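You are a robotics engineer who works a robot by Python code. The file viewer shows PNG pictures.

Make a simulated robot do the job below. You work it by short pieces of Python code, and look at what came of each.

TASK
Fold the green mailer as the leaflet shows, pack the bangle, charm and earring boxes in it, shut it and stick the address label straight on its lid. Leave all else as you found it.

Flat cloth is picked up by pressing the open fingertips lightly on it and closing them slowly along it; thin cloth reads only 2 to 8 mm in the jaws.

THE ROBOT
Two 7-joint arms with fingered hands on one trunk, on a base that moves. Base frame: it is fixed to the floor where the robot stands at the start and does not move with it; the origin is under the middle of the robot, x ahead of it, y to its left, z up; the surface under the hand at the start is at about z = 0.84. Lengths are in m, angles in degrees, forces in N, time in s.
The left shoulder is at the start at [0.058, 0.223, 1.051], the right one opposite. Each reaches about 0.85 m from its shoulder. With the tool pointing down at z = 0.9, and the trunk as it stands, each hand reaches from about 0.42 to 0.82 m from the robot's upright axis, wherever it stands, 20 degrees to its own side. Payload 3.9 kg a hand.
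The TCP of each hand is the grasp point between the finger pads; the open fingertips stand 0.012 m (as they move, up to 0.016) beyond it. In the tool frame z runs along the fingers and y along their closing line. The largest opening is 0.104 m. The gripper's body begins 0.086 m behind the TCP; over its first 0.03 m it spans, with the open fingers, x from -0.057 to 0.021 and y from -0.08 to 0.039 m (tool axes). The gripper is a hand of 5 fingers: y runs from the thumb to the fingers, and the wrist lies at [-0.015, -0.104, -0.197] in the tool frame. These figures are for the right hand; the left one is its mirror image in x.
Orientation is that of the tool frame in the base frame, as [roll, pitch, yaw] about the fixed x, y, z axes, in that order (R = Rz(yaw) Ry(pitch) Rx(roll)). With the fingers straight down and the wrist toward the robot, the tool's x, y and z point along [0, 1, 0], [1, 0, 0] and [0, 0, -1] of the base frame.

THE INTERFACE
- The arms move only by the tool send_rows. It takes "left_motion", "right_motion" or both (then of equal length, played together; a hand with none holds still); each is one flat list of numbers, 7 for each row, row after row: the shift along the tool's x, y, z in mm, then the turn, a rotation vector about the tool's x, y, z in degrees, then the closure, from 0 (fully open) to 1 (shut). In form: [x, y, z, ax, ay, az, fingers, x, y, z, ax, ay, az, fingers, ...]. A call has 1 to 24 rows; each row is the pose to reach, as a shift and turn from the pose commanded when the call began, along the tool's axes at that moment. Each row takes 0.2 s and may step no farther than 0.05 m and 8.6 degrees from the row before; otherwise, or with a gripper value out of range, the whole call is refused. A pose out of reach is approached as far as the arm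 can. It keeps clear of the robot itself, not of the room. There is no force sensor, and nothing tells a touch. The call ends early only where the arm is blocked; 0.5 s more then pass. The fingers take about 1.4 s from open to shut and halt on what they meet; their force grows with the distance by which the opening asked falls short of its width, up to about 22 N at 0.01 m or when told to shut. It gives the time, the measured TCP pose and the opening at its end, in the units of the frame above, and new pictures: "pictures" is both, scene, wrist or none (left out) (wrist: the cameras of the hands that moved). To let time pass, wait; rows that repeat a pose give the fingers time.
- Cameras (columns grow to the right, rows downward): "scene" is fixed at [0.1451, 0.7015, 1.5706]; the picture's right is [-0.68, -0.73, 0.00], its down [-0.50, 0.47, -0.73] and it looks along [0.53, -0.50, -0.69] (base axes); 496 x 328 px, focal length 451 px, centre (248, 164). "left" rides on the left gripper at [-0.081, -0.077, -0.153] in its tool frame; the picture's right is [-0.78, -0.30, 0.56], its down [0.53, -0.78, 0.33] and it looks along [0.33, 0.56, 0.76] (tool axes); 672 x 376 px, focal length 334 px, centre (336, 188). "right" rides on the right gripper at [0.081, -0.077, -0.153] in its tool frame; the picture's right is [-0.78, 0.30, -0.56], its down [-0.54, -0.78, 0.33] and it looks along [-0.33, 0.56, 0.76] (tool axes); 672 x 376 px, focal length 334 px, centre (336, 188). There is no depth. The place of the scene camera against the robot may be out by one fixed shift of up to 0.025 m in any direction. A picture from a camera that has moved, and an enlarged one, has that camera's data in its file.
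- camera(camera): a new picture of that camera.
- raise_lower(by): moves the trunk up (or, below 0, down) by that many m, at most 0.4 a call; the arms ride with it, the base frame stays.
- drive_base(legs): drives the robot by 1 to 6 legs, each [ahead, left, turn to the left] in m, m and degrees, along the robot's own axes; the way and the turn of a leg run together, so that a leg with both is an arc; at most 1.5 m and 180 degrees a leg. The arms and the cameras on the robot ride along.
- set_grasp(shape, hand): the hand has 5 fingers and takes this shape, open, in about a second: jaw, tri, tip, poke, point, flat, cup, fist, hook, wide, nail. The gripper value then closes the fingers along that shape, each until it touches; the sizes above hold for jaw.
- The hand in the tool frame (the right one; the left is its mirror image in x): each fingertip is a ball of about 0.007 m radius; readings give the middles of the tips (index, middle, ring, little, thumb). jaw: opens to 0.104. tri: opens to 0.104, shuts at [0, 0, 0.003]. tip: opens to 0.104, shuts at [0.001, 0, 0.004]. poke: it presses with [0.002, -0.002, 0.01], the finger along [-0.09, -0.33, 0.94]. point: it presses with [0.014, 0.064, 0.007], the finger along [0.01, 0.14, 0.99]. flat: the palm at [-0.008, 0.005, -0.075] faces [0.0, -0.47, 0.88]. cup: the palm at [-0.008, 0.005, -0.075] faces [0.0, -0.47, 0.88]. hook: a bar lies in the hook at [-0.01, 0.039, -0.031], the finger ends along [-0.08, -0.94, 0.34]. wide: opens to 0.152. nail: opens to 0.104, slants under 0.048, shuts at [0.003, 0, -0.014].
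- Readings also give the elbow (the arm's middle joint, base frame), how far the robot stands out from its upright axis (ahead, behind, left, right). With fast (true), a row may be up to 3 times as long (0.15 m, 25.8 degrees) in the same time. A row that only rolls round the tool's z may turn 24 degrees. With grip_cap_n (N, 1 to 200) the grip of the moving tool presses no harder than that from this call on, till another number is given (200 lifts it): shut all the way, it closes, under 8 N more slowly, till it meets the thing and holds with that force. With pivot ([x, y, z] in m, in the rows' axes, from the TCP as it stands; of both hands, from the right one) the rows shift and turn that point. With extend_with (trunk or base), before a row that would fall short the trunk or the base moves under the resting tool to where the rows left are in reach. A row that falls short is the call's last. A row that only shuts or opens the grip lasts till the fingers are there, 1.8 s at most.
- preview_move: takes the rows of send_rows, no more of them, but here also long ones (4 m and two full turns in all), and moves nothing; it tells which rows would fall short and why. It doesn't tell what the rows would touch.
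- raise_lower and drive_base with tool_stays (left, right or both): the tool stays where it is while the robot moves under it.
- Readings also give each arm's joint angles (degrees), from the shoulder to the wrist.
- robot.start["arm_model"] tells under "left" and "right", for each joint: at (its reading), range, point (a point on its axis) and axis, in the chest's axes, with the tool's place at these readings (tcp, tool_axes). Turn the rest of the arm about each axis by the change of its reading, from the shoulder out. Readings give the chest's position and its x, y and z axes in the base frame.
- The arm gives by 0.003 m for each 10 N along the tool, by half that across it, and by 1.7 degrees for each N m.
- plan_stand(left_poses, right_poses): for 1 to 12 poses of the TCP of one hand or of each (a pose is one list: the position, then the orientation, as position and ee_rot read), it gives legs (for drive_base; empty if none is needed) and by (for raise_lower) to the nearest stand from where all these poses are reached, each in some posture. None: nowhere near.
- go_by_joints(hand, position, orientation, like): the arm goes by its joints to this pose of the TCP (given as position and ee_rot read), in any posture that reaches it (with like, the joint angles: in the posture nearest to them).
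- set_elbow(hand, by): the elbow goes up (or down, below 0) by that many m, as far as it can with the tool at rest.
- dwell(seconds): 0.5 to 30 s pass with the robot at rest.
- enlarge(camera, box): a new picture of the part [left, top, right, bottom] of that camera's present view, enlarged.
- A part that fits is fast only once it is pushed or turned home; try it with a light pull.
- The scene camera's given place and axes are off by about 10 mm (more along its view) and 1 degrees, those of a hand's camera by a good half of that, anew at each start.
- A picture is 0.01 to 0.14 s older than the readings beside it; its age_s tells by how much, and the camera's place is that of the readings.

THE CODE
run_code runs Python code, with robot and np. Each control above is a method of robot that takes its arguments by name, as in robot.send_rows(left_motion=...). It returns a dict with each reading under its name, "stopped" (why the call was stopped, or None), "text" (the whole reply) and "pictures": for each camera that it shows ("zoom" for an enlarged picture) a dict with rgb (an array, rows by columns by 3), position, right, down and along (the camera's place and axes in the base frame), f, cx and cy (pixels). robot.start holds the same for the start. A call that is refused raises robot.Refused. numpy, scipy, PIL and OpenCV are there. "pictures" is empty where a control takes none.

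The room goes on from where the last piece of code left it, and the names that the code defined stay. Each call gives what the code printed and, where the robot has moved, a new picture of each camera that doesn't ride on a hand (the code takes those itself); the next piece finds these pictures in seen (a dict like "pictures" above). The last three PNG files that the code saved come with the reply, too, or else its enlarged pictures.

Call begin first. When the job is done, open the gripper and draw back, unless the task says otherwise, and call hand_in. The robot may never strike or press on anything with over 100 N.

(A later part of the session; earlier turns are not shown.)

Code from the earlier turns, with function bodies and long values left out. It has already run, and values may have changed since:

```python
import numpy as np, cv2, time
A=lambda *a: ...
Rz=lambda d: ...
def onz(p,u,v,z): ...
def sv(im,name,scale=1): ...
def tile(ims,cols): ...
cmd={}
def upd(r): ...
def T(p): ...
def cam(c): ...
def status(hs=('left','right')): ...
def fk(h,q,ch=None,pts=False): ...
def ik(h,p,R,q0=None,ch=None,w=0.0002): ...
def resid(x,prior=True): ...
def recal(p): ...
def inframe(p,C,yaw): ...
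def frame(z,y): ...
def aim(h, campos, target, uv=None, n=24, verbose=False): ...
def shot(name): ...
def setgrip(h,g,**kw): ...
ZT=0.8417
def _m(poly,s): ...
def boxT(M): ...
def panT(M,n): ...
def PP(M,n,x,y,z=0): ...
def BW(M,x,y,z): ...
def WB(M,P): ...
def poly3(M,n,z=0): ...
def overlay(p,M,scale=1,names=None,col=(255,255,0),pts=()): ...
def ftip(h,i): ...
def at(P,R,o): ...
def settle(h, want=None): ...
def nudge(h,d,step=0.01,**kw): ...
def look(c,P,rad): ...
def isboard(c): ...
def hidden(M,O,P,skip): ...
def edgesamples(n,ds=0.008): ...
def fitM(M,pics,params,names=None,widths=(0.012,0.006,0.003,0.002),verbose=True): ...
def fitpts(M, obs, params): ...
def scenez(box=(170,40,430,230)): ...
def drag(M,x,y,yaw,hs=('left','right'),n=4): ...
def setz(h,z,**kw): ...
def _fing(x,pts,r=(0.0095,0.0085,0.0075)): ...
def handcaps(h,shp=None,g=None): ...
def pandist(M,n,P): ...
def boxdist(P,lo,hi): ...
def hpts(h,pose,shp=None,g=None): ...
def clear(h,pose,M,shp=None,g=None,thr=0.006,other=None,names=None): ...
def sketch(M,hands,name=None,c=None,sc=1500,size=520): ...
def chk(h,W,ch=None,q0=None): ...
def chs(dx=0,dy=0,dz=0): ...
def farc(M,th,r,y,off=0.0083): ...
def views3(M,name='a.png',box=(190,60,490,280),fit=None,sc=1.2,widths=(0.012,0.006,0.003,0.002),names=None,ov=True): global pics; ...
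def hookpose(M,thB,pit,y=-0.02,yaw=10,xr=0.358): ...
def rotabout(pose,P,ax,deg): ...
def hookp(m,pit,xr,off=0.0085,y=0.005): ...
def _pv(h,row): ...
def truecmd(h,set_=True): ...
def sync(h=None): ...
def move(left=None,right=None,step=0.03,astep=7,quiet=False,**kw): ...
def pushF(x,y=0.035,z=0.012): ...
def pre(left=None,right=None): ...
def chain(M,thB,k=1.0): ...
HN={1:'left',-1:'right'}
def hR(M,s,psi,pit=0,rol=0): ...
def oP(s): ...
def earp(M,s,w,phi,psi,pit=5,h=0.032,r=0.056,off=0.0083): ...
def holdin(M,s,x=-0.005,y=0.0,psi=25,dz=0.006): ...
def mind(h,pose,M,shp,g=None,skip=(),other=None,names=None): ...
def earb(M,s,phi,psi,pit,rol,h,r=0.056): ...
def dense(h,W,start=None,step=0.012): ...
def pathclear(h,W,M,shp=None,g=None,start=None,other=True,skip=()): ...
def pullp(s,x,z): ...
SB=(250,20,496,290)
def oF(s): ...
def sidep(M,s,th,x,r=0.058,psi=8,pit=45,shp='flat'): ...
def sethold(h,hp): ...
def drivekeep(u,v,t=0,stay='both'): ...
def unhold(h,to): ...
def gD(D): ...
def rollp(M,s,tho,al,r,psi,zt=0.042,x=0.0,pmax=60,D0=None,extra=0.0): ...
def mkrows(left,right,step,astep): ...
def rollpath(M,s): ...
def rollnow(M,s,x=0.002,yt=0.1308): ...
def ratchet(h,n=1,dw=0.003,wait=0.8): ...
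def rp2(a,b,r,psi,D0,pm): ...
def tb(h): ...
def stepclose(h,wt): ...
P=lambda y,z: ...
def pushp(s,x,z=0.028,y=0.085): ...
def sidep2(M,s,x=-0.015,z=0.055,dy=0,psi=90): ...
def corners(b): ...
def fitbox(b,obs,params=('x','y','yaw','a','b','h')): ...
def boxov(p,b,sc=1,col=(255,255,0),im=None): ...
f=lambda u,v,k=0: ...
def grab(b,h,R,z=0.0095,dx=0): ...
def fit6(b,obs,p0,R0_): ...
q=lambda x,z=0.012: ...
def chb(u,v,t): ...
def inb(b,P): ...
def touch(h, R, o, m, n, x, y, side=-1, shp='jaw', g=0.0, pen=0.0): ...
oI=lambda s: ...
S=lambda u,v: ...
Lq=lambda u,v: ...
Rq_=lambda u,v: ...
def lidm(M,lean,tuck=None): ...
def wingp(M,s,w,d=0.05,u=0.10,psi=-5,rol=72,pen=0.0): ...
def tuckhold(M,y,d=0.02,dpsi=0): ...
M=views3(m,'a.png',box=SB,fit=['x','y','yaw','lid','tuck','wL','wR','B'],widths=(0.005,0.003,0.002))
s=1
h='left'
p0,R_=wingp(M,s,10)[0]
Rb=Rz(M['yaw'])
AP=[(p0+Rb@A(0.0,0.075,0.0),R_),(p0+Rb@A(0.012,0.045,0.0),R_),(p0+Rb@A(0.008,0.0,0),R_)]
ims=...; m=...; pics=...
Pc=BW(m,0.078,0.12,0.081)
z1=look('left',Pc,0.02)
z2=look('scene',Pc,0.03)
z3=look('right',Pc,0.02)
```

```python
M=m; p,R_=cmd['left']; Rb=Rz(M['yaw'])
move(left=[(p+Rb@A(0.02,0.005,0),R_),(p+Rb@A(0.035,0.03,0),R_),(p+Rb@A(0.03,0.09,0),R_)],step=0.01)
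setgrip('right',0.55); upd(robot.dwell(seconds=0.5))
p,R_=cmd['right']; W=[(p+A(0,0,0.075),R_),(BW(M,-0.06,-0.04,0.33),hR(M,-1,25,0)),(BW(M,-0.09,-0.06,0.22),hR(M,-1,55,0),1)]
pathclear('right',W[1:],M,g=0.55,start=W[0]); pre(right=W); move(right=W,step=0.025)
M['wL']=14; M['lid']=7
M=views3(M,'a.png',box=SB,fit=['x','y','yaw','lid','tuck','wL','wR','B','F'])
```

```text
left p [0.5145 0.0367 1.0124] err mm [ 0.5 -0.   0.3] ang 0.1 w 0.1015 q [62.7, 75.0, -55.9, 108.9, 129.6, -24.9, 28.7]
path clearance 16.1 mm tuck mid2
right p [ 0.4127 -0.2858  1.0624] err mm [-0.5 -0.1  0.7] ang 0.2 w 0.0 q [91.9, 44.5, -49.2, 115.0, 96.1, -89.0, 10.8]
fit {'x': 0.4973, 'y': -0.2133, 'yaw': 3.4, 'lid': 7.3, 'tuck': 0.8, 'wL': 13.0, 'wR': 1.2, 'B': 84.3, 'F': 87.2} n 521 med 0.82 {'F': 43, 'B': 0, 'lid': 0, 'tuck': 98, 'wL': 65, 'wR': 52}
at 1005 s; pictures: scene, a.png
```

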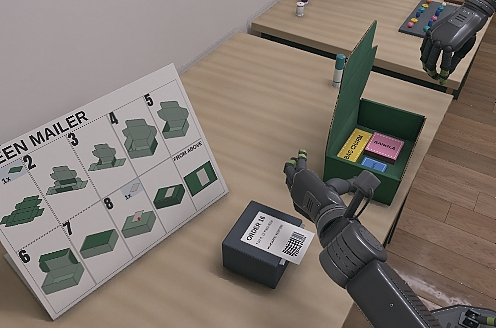

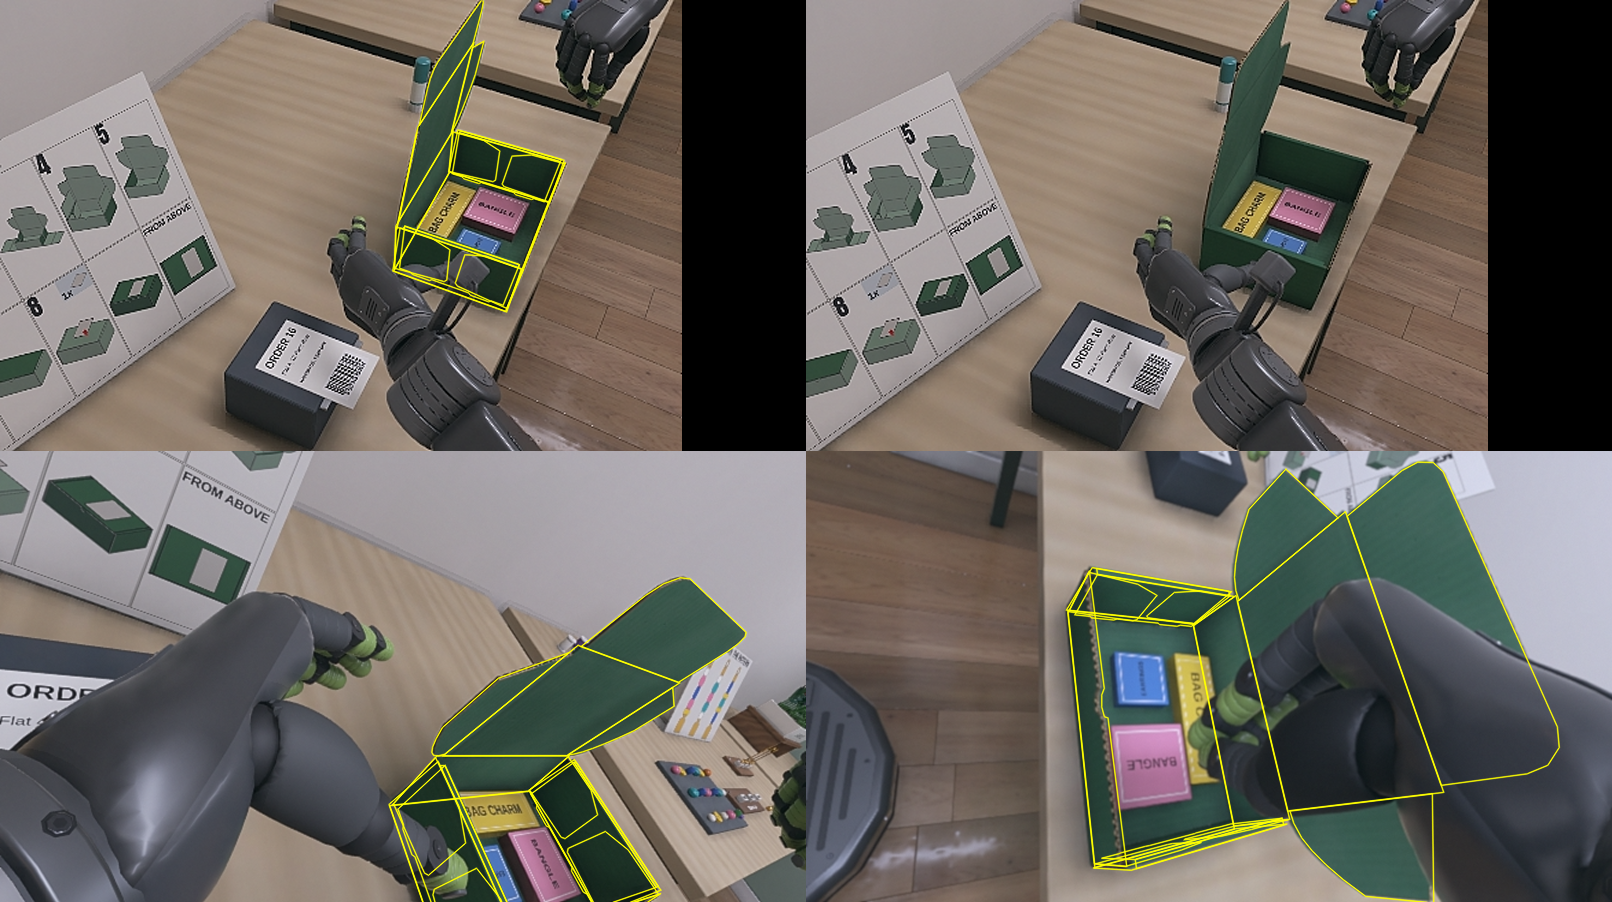

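```python
pr_=pics[2]
print('ear',[np.round(WB(M,onz(pr_,*Rq_(u,v),ZT+0.0168))[:2],3).tolist() for u,v in[(1115,653),(1163,654),(1164,706),(1117,704)]])
print('ban',[np.round(WB(M,onz(pr_,*Rq_(u,v),ZT+0.0196))[:2],3).tolist() for u,v in[(1112,726),(1180,724),(1192,801),(1120,806)]])
def armcaps(h,pose,q0=None,ch=None):
    q,e,ea=ik(h,pose[0],pose[1],q0,ch); P=fk(h,q,ch,True)[2]
    pts=np.array([P[5]+(P[3]-P[5])*s for s in np.linspace(0,1,25)]); return pts,np.full(25,0.045),q
def holdw(M,s,x,y,ztop,rol=-8,dz=0.0,psi=90):
    R=hR(M,s,psi,0,rol); return at(BW(M,x,y,ztop+0.0055+dz),R,A(0.011*s,0.003,0.004))
for s,y,zt in((-1,0.04,0.0168),(1,-0.04,0.0196)):
  m=dict(M); m['wL']=13 if s<0 else 64
  for rol in(-4,-8,-11):
    w=holdw(M,s,-0.006,y,zt,rol); P_,r_,q=armcaps(HN[s],w,[80,30,-60,80,100,-80,-50])
    print(s,rol,clear(HN[s],w,m,'jaw',1,thr=0.015),{n:round(float((pandist(m,n,P_)-r_).min()*1000)) for n in('lid','tuck','wL','wR')},np.round(q))
w=holdw(M,-1,-0.006,0.04,0.0168,-8); oth=hpts('right',w,'jaw',1)
for ww in(13,45,75,100): p,m=wingp(M,1,ww); print(ww,clear('left',p,m,'jaw',0,thr=0.03,other=oth),clear('right',w,m,'jaw',1,thr=0.01))
```

```text
ear [[-0.038, 0.069], [0.017, 0.071], [0.007, 0.012], [-0.043, 0.016]]
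ban [[-0.052, -0.006], [0.021, -0.008], [0.019, -0.085], [-0.054, -0.077]]
-1 -4 {'base': 'idx2:13 mid2:13 th2:13'} {'lid': 49, 'tuck': 49, 'wL': 156, 'wR': 59} [ 76.  27. -65.  94.  89. -72. -35.]
-1 -8 {'base': 'idx2:11 th2:12 mid2:13', 'table': 'idx2:15'} {'lid': 63, 'tuck': 64, 'wL': 163, 'wR': 72} [ 75.  28. -65.  98.  85. -71. -34.]
-1 -11 {'base': 'idx2:10 th2:12 mid2:13', 'table': 'idx2:14 th2:15'} {'lid': 74, 'tuck': 74, 'wL': 169, 'wR': 82} [ 74.  29. -65. 100.  82. -69. -33.]
1 -4 {} {'lid': 49, 'tuck': 49, 'wL': 17, 'wR': 156} [ 78.  15. -68.  89.  79. -70. -21.]
1 -8 {'base': 'idx2:14 th2:15'} {'lid': 63, 'tuck': 63, 'wL': 27, 'wR': 163} [ 77.  15. -68.  92.  74. -69. -20.]
1 -11 {'base': 'idx2:13 th2:14'} {'lid': 74, 'tuck': 74, 'wL': 35, 'wR': 169} [ 76.  16. -67.  94.  71. -69. -19.]
13 {'wL': 'idx1:-0 idx2:2 mid2:3'} {}
45 {'wL': 'idx2:0 mid2:4 idx1:6'} {}
75 {'wL': 'idx2:-0 mid2:5 idx1:10'} {}
100 {'wL': 'idx2:-0 mid2:4 idx1:12'} {}
at 1005 s; pictures: none, as the robot has not moved
```

```python
for s,y,zt in((-1,0.04,0.0168),(1,-0.04,0.0196)):
  m=dict(M); m['wL']=13 if s<0 else 64
  for rol in(3,6,9):
    w=holdw(M,s,-0.004,y,zt,rol); P_,r_,q=armcaps(HN[s],w,[80,30,-60,80,100,-80,-50])
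    print(s,rol,clear(HN[s],w,m,'jaw',1,thr=0.012),{n:round(float((pandist(m,n,P_)-r_).min()*1000)) for n in('lid','tuck','wL','wR')},np.round(q),np.round(WB(M,fk(HN[s],q,None,True)[2][5]),3))
```

```text
-1 3 {} {'lid': 23, 'tuck': 23, 'wL': 145, 'wR': 36} [ 77.  24. -65.  87.  95. -76. -36.] [ 0.01  -0.067  0.223]
-1 6 {'lid': 'wrist:7', 'tuck': 'wrist:7'} {'lid': 12, 'tuck': 13, 'wL': 142, 'wR': 27} [ 78.  23. -65.  84.  97. -78. -37.] [ 0.021 -0.067  0.222]
-1 9 {'lid': 'wrist:-4', 'tuck': 'wrist:-4', 'wR': 'wrist:11'} {'lid': 2, 'tuck': 2, 'wL': 139, 'wR': 19} [ 78.  22. -65.  81.  99. -80. -37.] [ 0.031 -0.067  0.22 ]
1 3 {} {'lid': 23, 'tuck': 23, 'wL': -1, 'wR': 145} [ 79.  13. -68.  82.  87. -71. -24.] [0.011 0.067 0.226]
1 6 {'lid': 'wrist:7', 'tuck': 'wrist:7'} {'lid': 12, 'tuck': 12, 'wL': -8, 'wR': 142} [ 79.  12. -68.  79.  90. -73. -25.] [0.021 0.067 0.225]
1 9 {'lid': 'wrist:-4', 'tuck': 'wrist:-4', 'wL': 'wrist:8'} {'lid': 2, 'tuck': 2, 'wL': -15, 'wR': 139} [ 80.  12. -67.  76.  93. -74. -26.] [0.032 0.067 0.223]
at 1005 s; pictures: none, as the robot has not moved
```

```python
hw=holdw(M,-1,-0.004,0.041,0.0168,9,dz=-0.0035)
W=[(BW(M,-0.04,0.0,0.17),hR(M,-1,80,0)),holdw(M,-1,-0.006,0.041,0.0168,0,dz=0.08),holdw(M,-1,-0.004,0.041,0.0168,3,dz=0.02),holdw(M,-1,-0.004,0.041,0.0168,9,dz=0.008)]
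pathclear('right',W[:3],M); pre(right=W+[hw]); move(right=W,step=0.02); move(right=hw,step=0.005); print(tb('right'))
M=views3(M,'b.png',box=SB,fit=['x','y','yaw','lid','tuck','wL'])
s=1; h='left'
p0,R_=wingp(M,s,13)[0]; Rb=Rz(M['yaw'])
AP=[(p0+Rb@A(0.012,0.05,0.0),R_),(p0+Rb@A(0.008,0.0,0),R_)]
pathclear(h,AP,M); pre(left=AP); move(left=AP,step=0.02)
ims=[]; m=dict(M)
for w in(25,35,45):
    move(left=wingp(M,s,w)[0],step=0.006,quiet=True); m['wL']+=8
    pics=[scenez(SB),cam('left'),cam('right')]; m=fitM(m,pics,['x','y','yaw','lid','tuck','wL'],widths=(0.008,0.004,0.002))
    ims+=[overlay(pics[2],m,0.9),overlay(pics[1],m,0.9)]
sv(tile(ims,2),'a.png'); status()
```

```text
path clearance 16.6 mm tuck wrist
right p [ 0.4817 -0.1752  0.8765] err mm [ 0.8  1.1 -1.2] ang 0.2 w 0.0 q [76.2, 21.0, -60.5, 81.4, 96.4, -83.4, -35.8]
right p [ 0.4805 -0.1743  0.8695] err mm [-0.4  2.   3.3] ang 0.4 w 0.0 q [75.2, 21.1, -60.6, 81.5, 95.8, -82.6, -36.6]
[[-0.0205, 0.0448, 0.0236], [-0.0036, 0.0409, 0.0238], [0.012, 0.0432, 0.0238], [-0.0133, 0.0388, 0.0268]]
fit {'x': 0.4976, 'y': -0.2142, 'yaw': 3.4, 'lid': 7.4, 'tuck': 0.7, 'wL': 13.0} n 294 med 0.77 {'lid': 0, 'tuck': 73, 'wL': 25}
path clearance 7.0 mm wL idx1
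left p [ 0.5157 -0.0504  1.0143] err mm [-1.5  0.8  0.1] ang 0.4 w 0.1015 q [74.9, 67.3, -70.3, 120.3, 56.9, -19.0, 104.7]
fit {'x': 0.4953, 'y': -0.2135, 'yaw': 4.2, 'lid': 10.7, 'tuck': -0.2, 'wL': 16.8} n 220 med 1.00 {'lid': 0, 'tuck': 71, 'wL': 25}
fit {'x': 0.4951, 'y': -0.2114, 'yaw': 4.1, 'lid': 10.9, 'tuck': -1.1, 'wL': 22.5} n 228 med 0.87 {'lid': 0, 'tuck': 71, 'wL': 28}
fit {'x': 0.4978, 'y': -0.2159, 'yaw': 3.2, 'lid': 10.8, 'tuck': 1.7, 'wL': 38.4} n 221 med 0.72 {'lid': 0, 'tuck': 70, 'wL': 13}
left p [ 0.4806 -0.0623  1.0147] err mm [-1.3  0.7  1.3] ang 0.3 w 0.1014 q [68.5, 69.0, -64.2, 128.0, 46.2, -23.2, 114.8]
right p [ 0.4806 -0.1744  0.8695] err mm [-0.2  1.8  3.3] ang 0.4 w 0.0 q [75.2, 21.1, -60.6, 81.5, 95.8, -82.6, -36.5]
at 1014 s; pictures: scene, b.png, a.png
```

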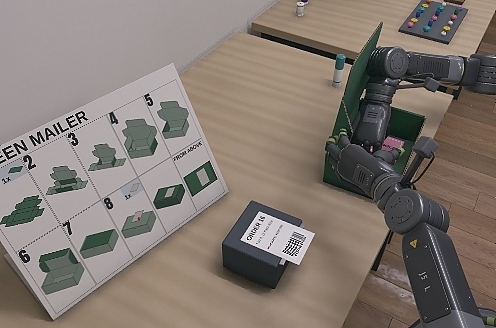

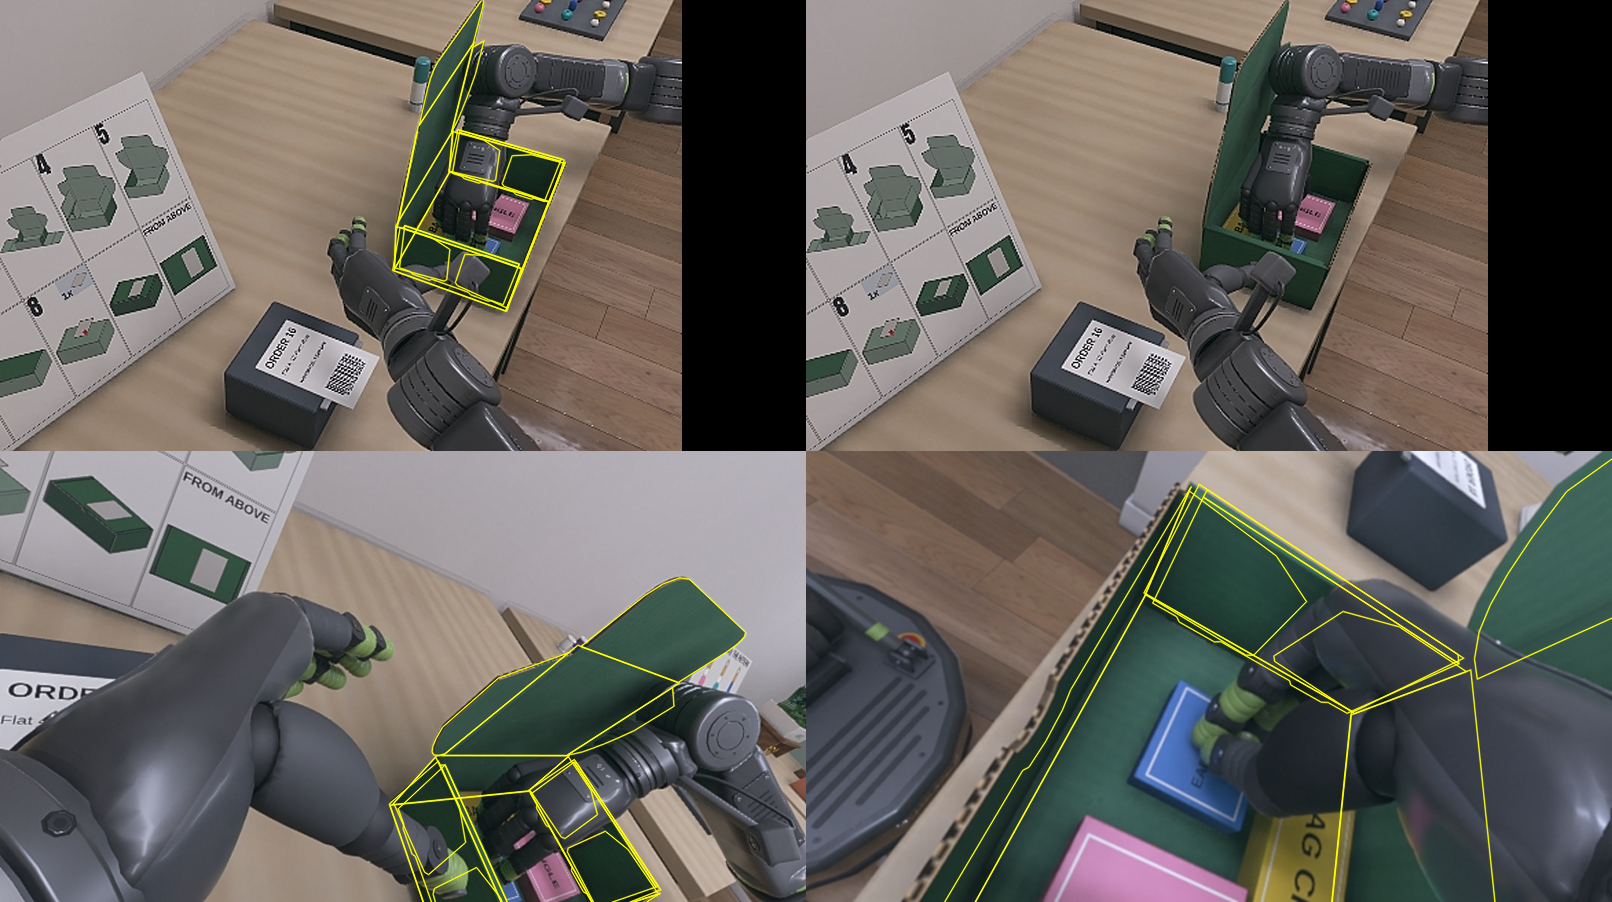

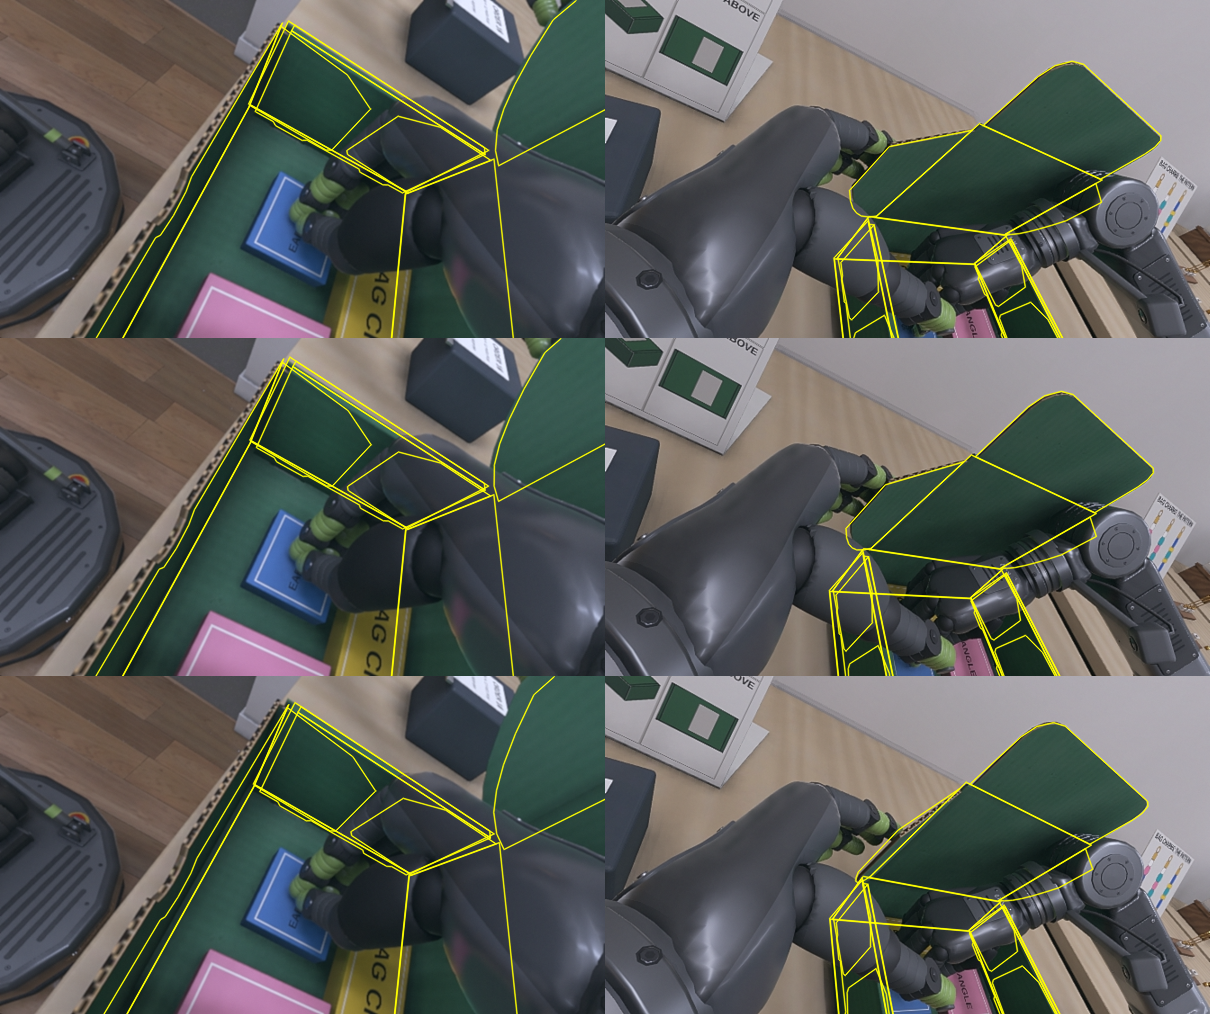

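```python
Mh=dict(M); Mh['lid']=10.7
ims=[]
for w in(60,80,100):
    pp,m=wingp(Mh,s,w); move(left=[wingp(Mh,s,w-10)[0],pp],step=0.006,quiet=True)
    pics=[scenez(SB),cam('left'),cam('right')]; m=fitM(m,pics,['lid','tuck','wL'],widths=(0.008,0.004,0.002))
    ims+=[overlay(pics[2],m,0.9),overlay(pics[1],m,0.9)]
sv(tile(ims,2),'a.png'); status()
```

```text
fit {'lid': 11.1, 'tuck': 0.8, 'wL': 63.2} n 253 med 0.91 {'lid': 0, 'tuck': 71, 'wL': 34}
fit {'lid': 11.1, 'tuck': 0.4, 'wL': 83.2} n 257 med 0.96 {'lid': 0, 'tuck': 70, 'wL': 33}
fit {'lid': 10.8, 'tuck': -0.5, 'wL': 103.2} n 262 med 1.07 {'lid': 0, 'tuck': 64, 'wL': 31}
left p [ 0.4574 -0.1046  1.0075] err mm [-0.6  1.5  0. ] ang 0.1 w 0.1005 q [60.8, 62.1, -58.2, 134.0, 31.2, -32.6, 123.7]
right p [ 0.4807 -0.1746  0.8695] err mm [-0.2  1.7  3.3] ang 0.3 w 0.0 q [75.2, 21.1, -60.6, 81.5, 95.8, -82.6, -36.6]
at 1018 s; pictures: scene, a.png
```

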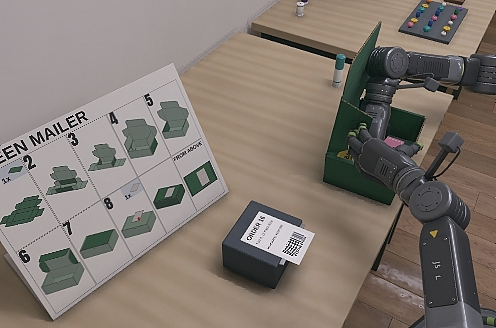

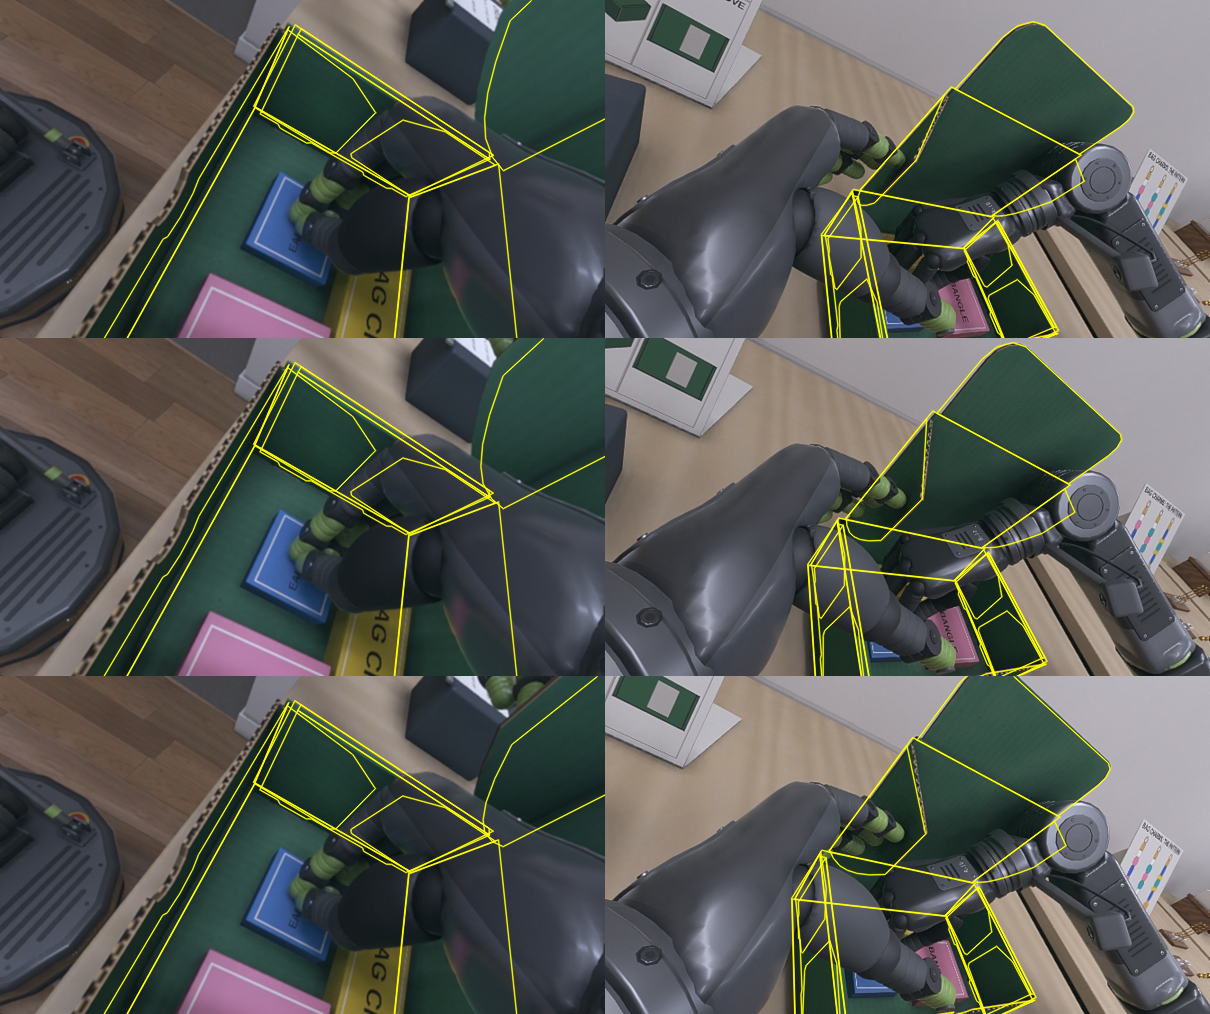

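```python
W=[wingp(Mh,s,w)[0] for w in(90,78,66,55,45)]
move(left=W,step=0.008,quiet=True)
p,R_=cmd['left']; move(left=(p+Rb@A(0.0,0.05,0.0),R_),step=0.015)
m=dict(Mh); m['wL']=70; m['lid']=9
M=views3(m,'a.png',box=SB,fit=['x','y','yaw','lid','tuck','wL'])
```

```text
left p [ 0.4722 -0.0128  1.008 ] err mm [-1.5  0.5 -1.3] ang 0.2 w 0.1012 q [70.6, 78.8, -69.8, 126.8, 61.4, -11.7, 98.6]
fit {'x': 0.4975, 'y': -0.2139, 'yaw': 3.3, 'lid': 9.9, 'tuck': 1.0, 'wL': 65.2} n 257 med 0.68 {'lid': 0, 'tuck': 71, 'wL': 38}
at 1022 s; pictures: scene, a.png
```

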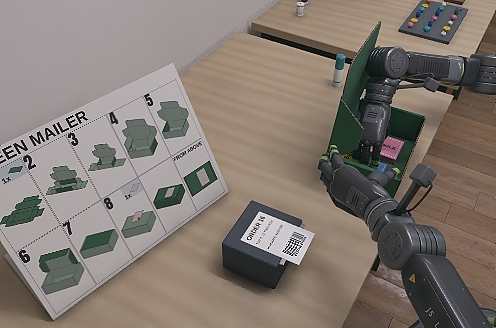

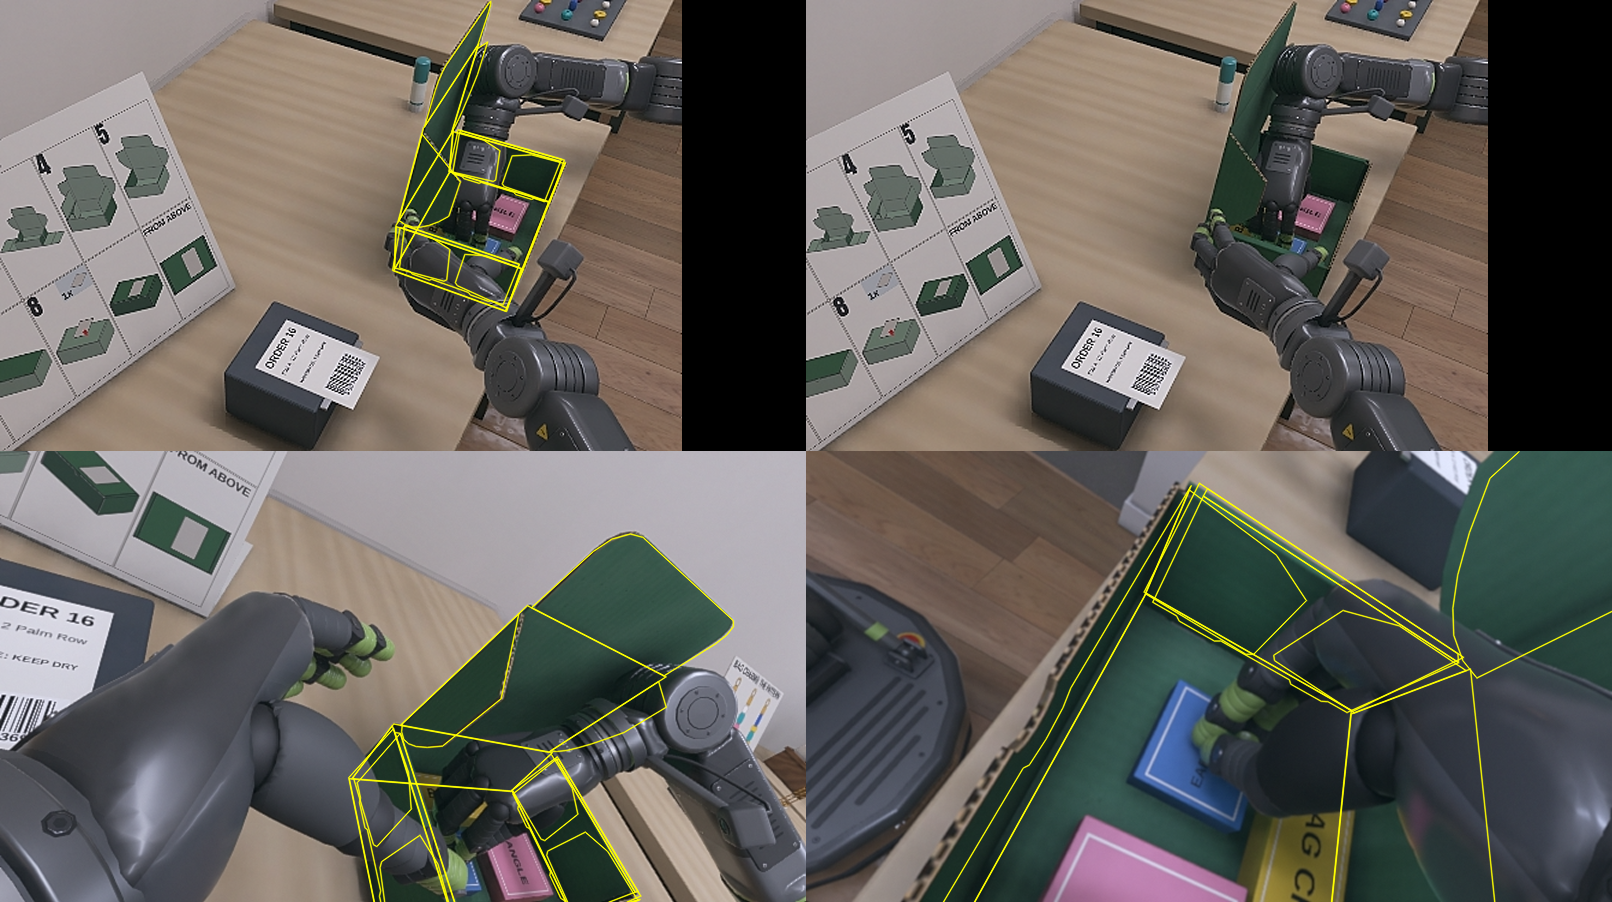

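```python
W=[holdw(M,-1,-0.004,0.041,0.0168,8,dz=0.008),holdw(M,-1,-0.008,0.035,0.0168,2,dz=0.03),holdw(M,-1,-0.02,0.01,0.0168,0,dz=0.10),(BW(M,-0.08,-0.08,0.18),hR(M,-1,65,0)),(BW(M,-0.10,-0.22,0.20),hR(M,-1,30,0,30),0)]
pathclear('right',W[1:],M,start=W[0]); pre(right=W); move(right=W,step=0.02)
Wl=[(BW(M,-0.08,0.22,0.20),hR(M,1,20,0,40)),(BW(M,-0.12,0.13,0.21),hR(M,1,55,0,0),1)]
pathclear('left',Wl,M); pre(left=Wl); move(left=Wl)
drivekeep(-0.04,-0.28,0)
M=views3(M,'a.png',box=SB,fit=['x','y','yaw','lid','tuck','wL','wR','B'])
for y in(-0.04,-0.055):
  for psi,rol in((90,10),(80,13)):
    w=holdw(M,1,-0.004,y,0.0196,rol,psi=psi); P_,r_,q=armcaps('left',w,[80,30,-60,80,100,-80,-50])
    print(y,psi,rol,clear('left',w,M,'jaw',1,thr=0.012),{n:round(float((pandist(M,n,P_)-r_).min()*1000)) for n in('lid','tuck','wL','wR')},np.round(q))
    p,m=wingp(M,-1,103); print('   ',clear('left',w,m,'jaw',1,thr=0.012),clear('right',p,m,'jaw',0,thr=0.02,other=hpts('left',w,'jaw',1)))
```

```text
path clearance 15.5 mm tuck wrist
right p [ 0.4111 -0.4408  1.0411] err mm [ 0.8 -1.5 -0.6] ang 0.1 w 0.0964 q [72.9, 73.5, -38.9, 106.0, 117.4, -79.9, 11.3]
path clearance 45.1 mm wL ring1
left p [ 0.3703 -0.0945  1.0522] err mm [ 0.2 -3.4  0.5] ang 0.1 w 0.0088 q [112.9, 48.2, -73.9, 126.0, 97.0, -73.7, 31.4]
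left true-cmd mm [-1.2  1.5  1.4] deg 0.16
right true-cmd mm [-0.6 -1.8  0.3] deg 0.10
base [-0.0394 -0.2812  0.    ] None
fit {'x': 0.4951, 'y': -0.2138, 'yaw': 3.1, 'lid': 10.9, 'tuck': 1.5, 'wL': 69.5, 'wR': 2.1, 'B': 83.1} n 400 med 0.95 {'B': 0, 'lid': 0, 'tuck': 51, 'wL': 32, 'wR': 38}
-0.04 90 10 {'lid': 'wrist:-12 flange:11', 'tuck': 'wrist:-12', 'wL': 'wrist:3'} {'lid': -6, 'tuck': -6, 'wL': -7, 'wR': 137} [ 79.  22. -64.  72. 100. -80. -39.]
    {'lid': 'wrist:-12 flange:11', 'tuck': 'wrist:-12', 'wL': 'wrist:3'} {'wR': 'idx2:0 mid2:4 idx1:12'}
-0.04 80 13 {'lid': 'wrist:-2', 'tuck': 'wrist:-2', 'wL': 'wrist:1'} {'lid': 3, 'tuck': 3, 'wL': -7, 'wR': 146} [ 78.  24. -64.  76.  98. -76. -27.]
    {'lid': 'wrist:-2', 'tuck': 'wrist:-2', 'wL': 'wrist:1'} {'wR': 'idx2:0 mid2:4 idx1:12'}
-0.055 90 10 {'lid': 'wrist:-12 flange:11', 'tuck': 'wrist:-12'} {'lid': -6, 'tuck': -6, 'wL': 1, 'wR': 122} [ 80.  20. -64.  71.  99. -80. -38.]
    {'lid': 'wrist:-12 flange:11', 'tuck': 'wrist:-12', 'wR': 'palm:5 ring0:6 mid0:11'} {'wR': 'idx2:0 mid2:4 idx1:12'}
-0.055 80 13 {'lid': 'wrist:-2', 'tuck': 'wrist:-2'} {'lid': 3, 'tuck': 3, 'wL': 1, 'wR': 131} [ 79.  22. -64.  75.  97. -76. -27.]
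    {'lid': 'wrist:-2', 'tuck': 'wrist:-2', 'wR': 'palm:6 mid0:8'} {'wR': 'idx2:0 mid2:4 idx1:12'}
at 1038 s; pictures: scene, a.png
```

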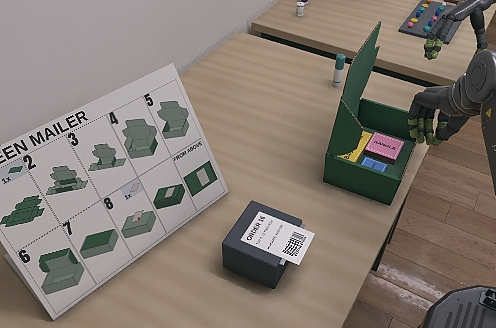

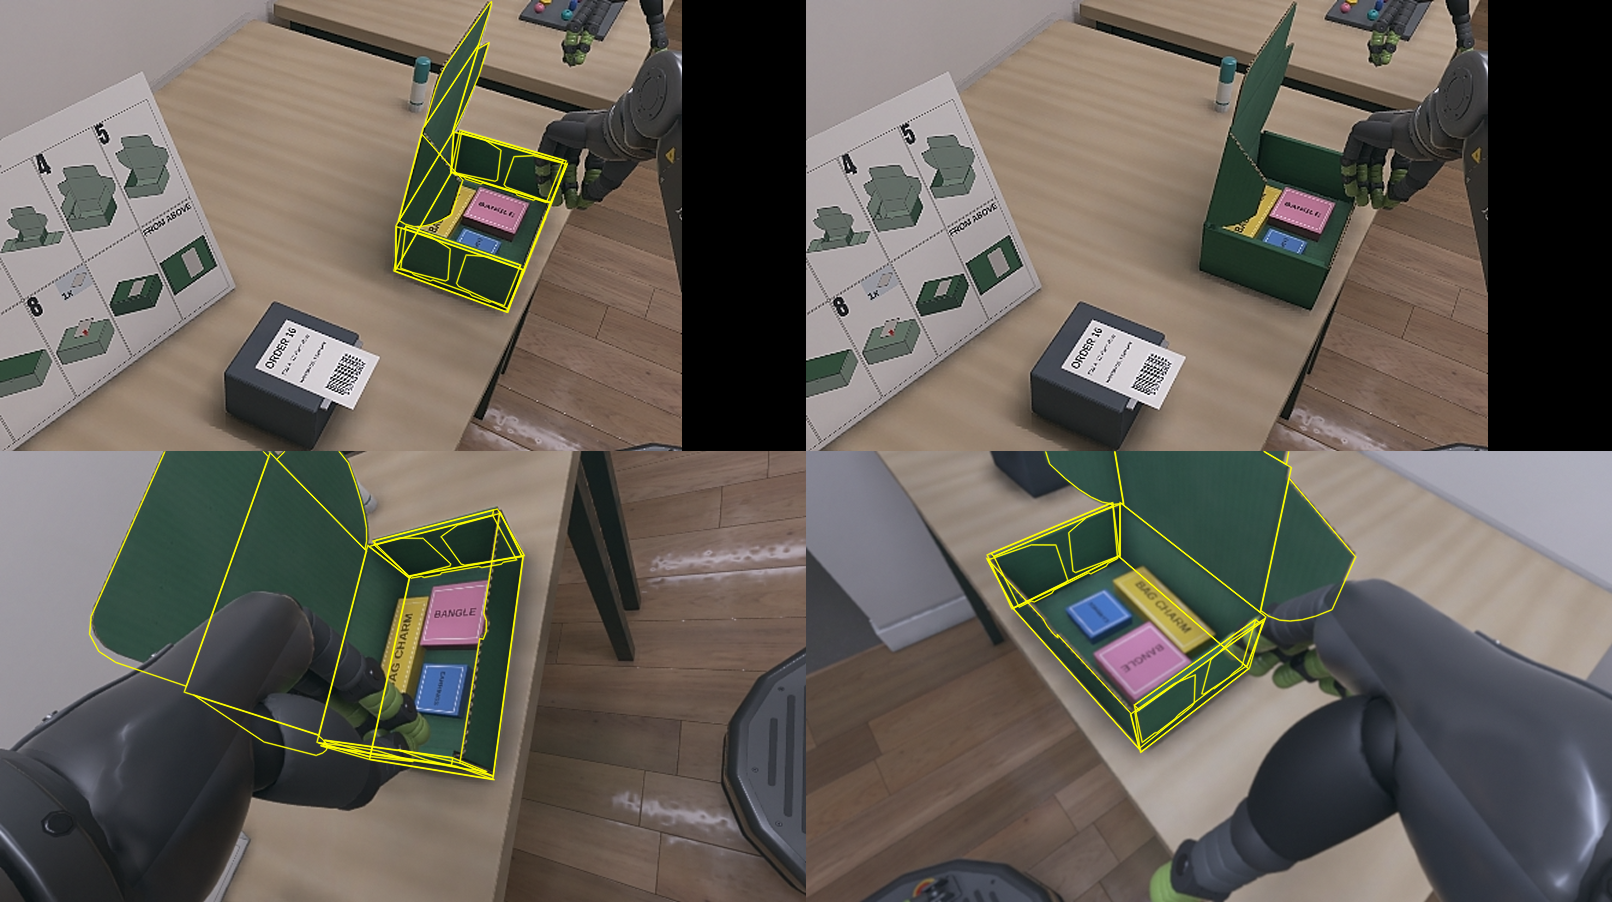

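```python
M['x']=0.4962
hw=holdw(M,1,-0.005,-0.05,0.0196,12,dz=-0.003)
W=[(BW(M,-0.05,-0.01,0.18),hR(M,1,80,0)),holdw(M,1,-0.012,-0.05,0.0196,0,dz=0.08),holdw(M,1,-0.006,-0.05,0.0196,3,dz=0.02),holdw(M,1,-0.005,-0.05,0.0196,12,dz=0.008)]
pathclear('left',W[:3],M); pre(left=W+[hw]); move(left=W,step=0.02,astep=4); move(left=hw,step=0.005); print(tb('left'))
M=views3(M,'b.png',box=SB,fit=['x','y','yaw','lid','tuck','wL','wR'])
s=-1; h='right'
p0,R_=wingp(M,s,2)[0]; Rb=Rz(M['yaw'])
AP=[(p0+Rb@A(-0.05,-0.09,0.02),R_),(p0+Rb@A(0.01,-0.055,0.005),R_),(p0+Rb@A(0.008,0.0,0),R_)]
pathclear(h,AP,M); pre(right=AP); move(right=AP,step=0.02)
ims=[]; m=dict(M)
for w in(15,30,45):
    move(right=wingp(M,s,w)[0],step=0.006,quiet=True); m['wR']+=12
    pics=[scenez(SB),cam('left'),cam('right')]; m=fitM(m,pics,['x','y','yaw','lid','tuck','wR'],widths=(0.012,0.008,0.004,0.002))
    ims+=[overlay(pics[1],m,0.9),overlay(pics[2],m,0.9)]
sv(tile(ims,2),'a.png'); status()
```

```text
path clearance 12.6 mm tuck wrist
left p [ 0.483  -0.2615  0.8794] err mm [-0.8  0.  -1.6] ang 0.4 w 0.0001 q [87.3, 22.6, -76.5, 70.1, 111.2, -74.7, -39.7]
left p [ 0.4852 -0.2625  0.8736] err mm [ 1.4 -1.   3.6] ang 0.6 w 0.0001 q [86.5, 22.5, -76.5, 69.8, 110.7, -74.2, -40.5]
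[[-0.0228, -0.0523, 0.0291], [-0.0033, -0.0503, 0.0265], [0.0125, -0.0512, 0.0266], [-0.0143, -0.0468, 0.0308]]
fit {'x': 0.4961, 'y': -0.2156, 'yaw': 3.4, 'lid': 7.7, 'tuck': 1.6, 'wL': 66.3, 'wR': 2.5} n 293 med 0.77 {'lid': 0, 'tuck': 35, 'wL': 28, 'wR': 30}
path clearance 8.0 mm wR idx1
right p [ 0.5517 -0.3749  1.014 ] err mm [-0.5 -1.2 -0.9] ang 0.1 w 0.0964 q [65.2, 47.7, -50.3, 98.4, 88.0, -32.7, 61.7]
fit {'x': 0.4966, 'y': -0.2143, 'yaw': 3.2, 'lid': 8.3, 'tuck': 0.4, 'wR': 15.3} n 265 med 0.74 {'lid': 0, 'tuck': 71, 'wR': 44}
fit {'x': 0.4965, 'y': -0.2142, 'yaw': 2.9, 'lid': 8.5, 'tuck': 0.5, 'wR': 32.7} n 270 med 0.81 {'lid': 0, 'tuck': 71, 'wR': 44}
fit {'x': 0.4964, 'y': -0.2139, 'yaw': 2.9, 'lid': 8.3, 'tuck': 1.2, 'wR': 52.4} n 267 med 0.80 {'lid': 0, 'tuck': 71, 'wR': 31}
left p [ 0.4851 -0.2622  0.8733] err mm [ 1.3 -0.7  3.3] ang 0.2 w 0.0001 q [86.6, 22.4, -76.6, 69.8, 110.6, -74.3, -40.3]
right p [ 0.5022 -0.3656  1.0145] err mm [0.5 1.8 0.2] ang 0.2 w 0.0965 q [61.7, 53.1, -49.8, 110.4, 78.3, -30.8, 74.5]
at 1058 s; pictures: scene, b.png, a.png
```

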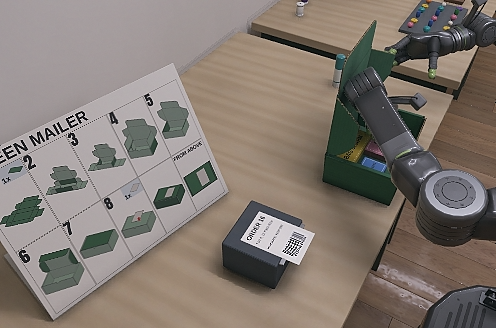

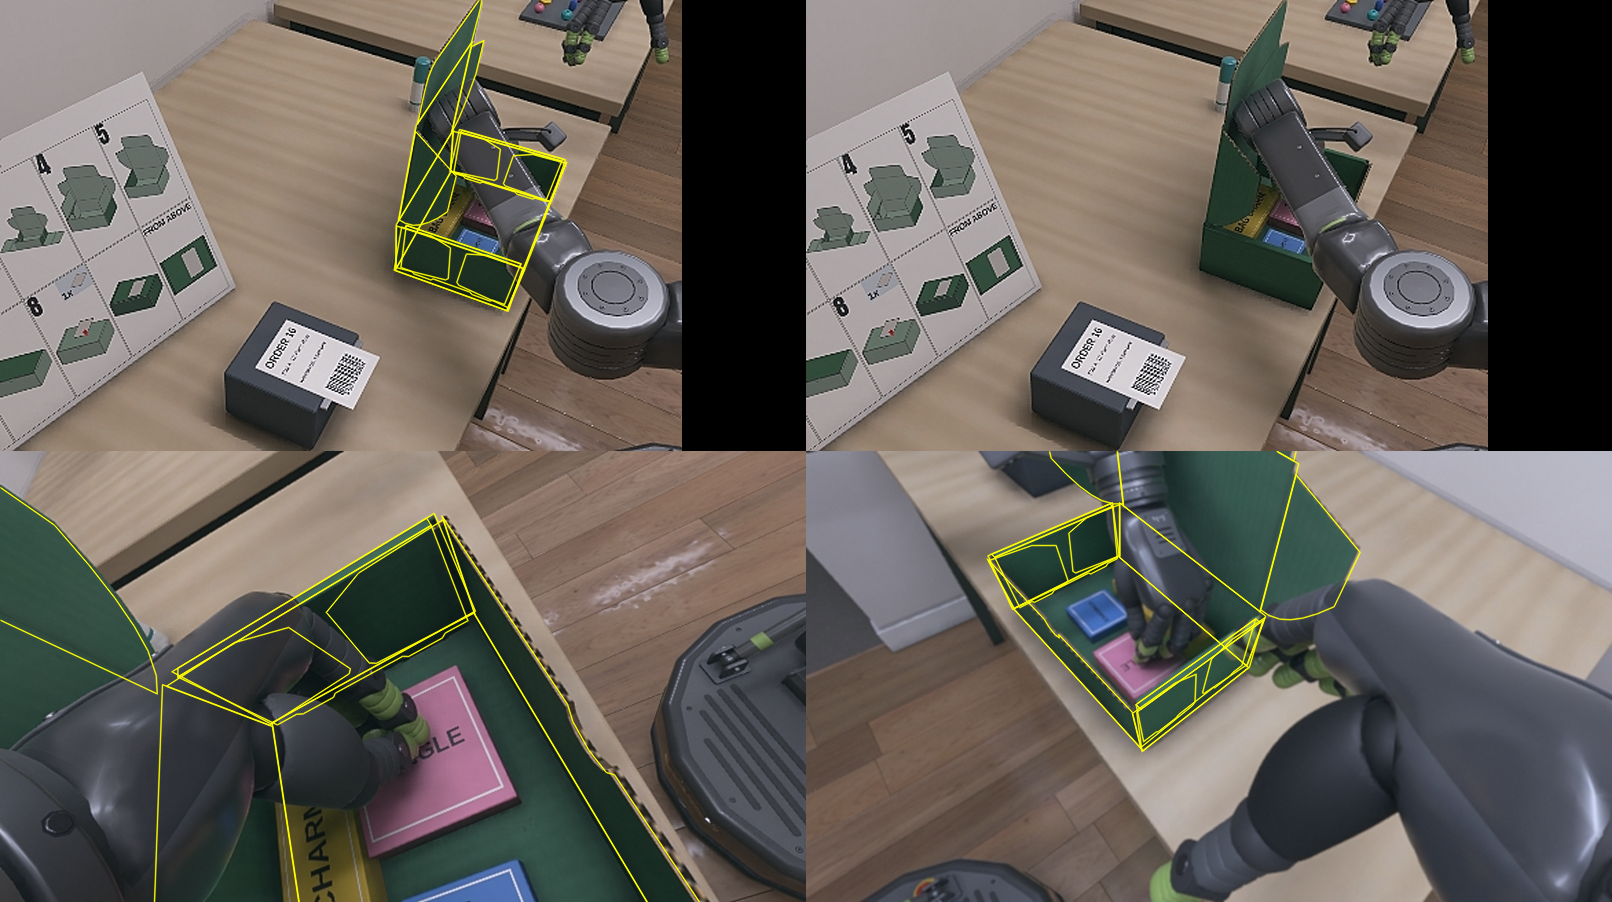

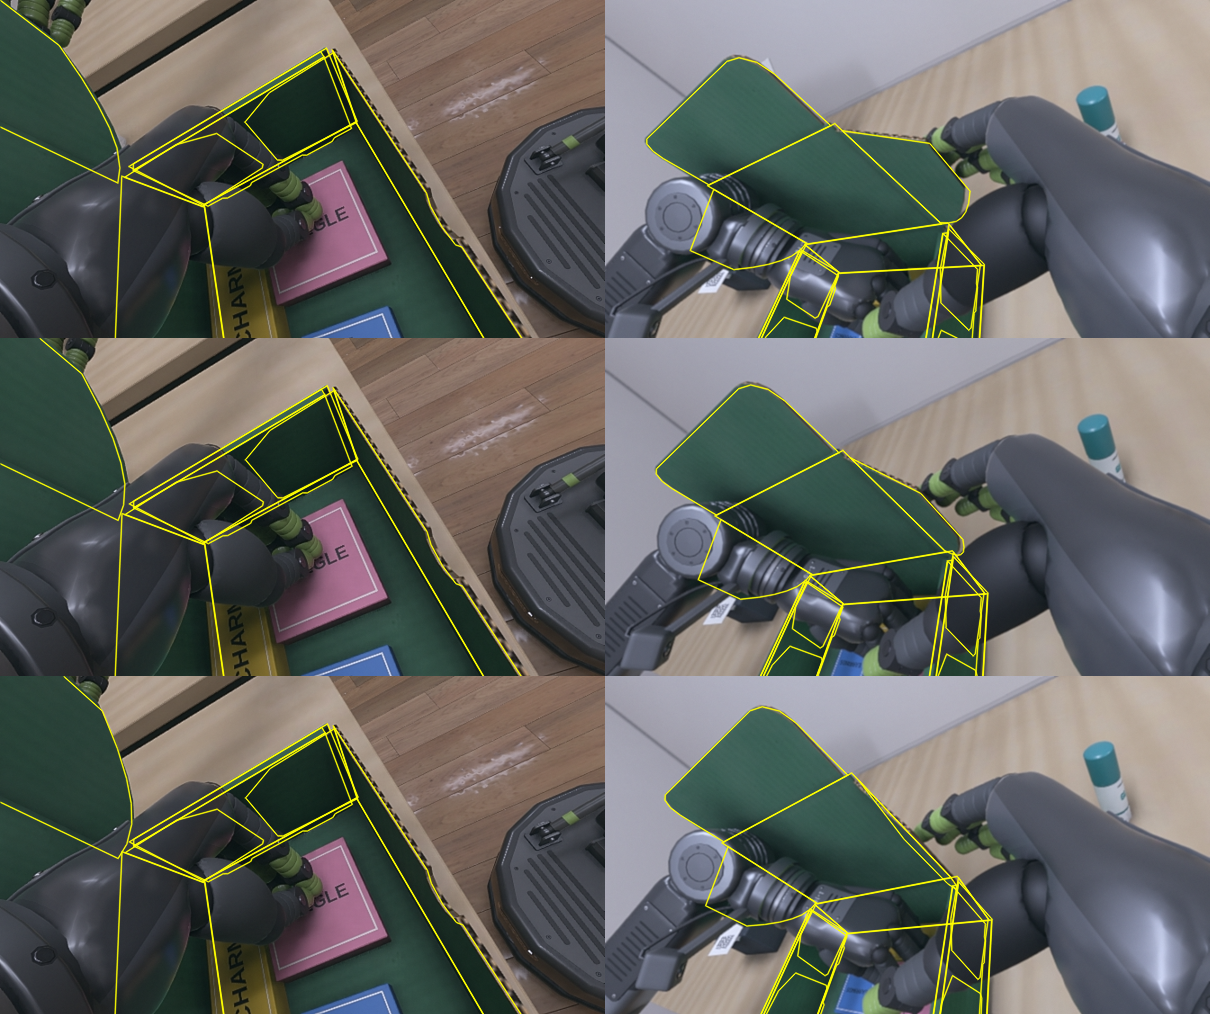

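```python
Mh=dict(M); Mh['lid']=8.3
move(right=[wingp(Mh,s,w)[0] for w in(55,65,75,85,93)],step=0.006,quiet=True)
m=dict(Mh); m['wR']=99; pics=[scenez(SB),cam('left'),cam('right')]; m=fitM(m,pics,['lid','tuck','wR'],widths=(0.008,0.004,0.002)); ims=[overlay(pics[1],m,1),overlay(pics[2],m,1)]; sv(tile(ims,2),'b.png')
if m['wR']<99:
    move(right=wingp(Mh,s,93+102-m['wR'])[0],step=0.006,quiet=True)
move(right=[wingp(Mh,s,w)[0] for w in(85,72,60,50,42)],step=0.008,quiet=True)
p,R_=cmd['right']; move(right=(p+Rb@A(0.0,-0.04,0.0),R_),step=0.015)
m['wR']=66; M=views3(m,'a.png',box=SB,fit=['x','y','yaw','lid','tuck','wL','wR'])
```

```text
fit {'lid': 8.1, 'tuck': 1.4, 'wR': 93.0} n 266 med 0.82 {'lid': 0, 'tuck': 64, 'wR': 30}
right p [ 0.5071 -0.4085  1.0147] err mm [1.9 0.2 1.1] ang 0.3 w 0.103 q [60.1, 57.9, -47.7, 107.7, 92.8, -29.7, 60.6]
fit {'x': 0.4971, 'y': -0.2128, 'yaw': 2.8, 'lid': 8.5, 'tuck': 0.6, 'wL': 67.0, 'wR': 65.5} n 277 med 0.75 {'lid': 0, 'tuck': 71, 'wL': 26, 'wR': 35}
at 1067 s; pictures: scene, b.png, a.png
```

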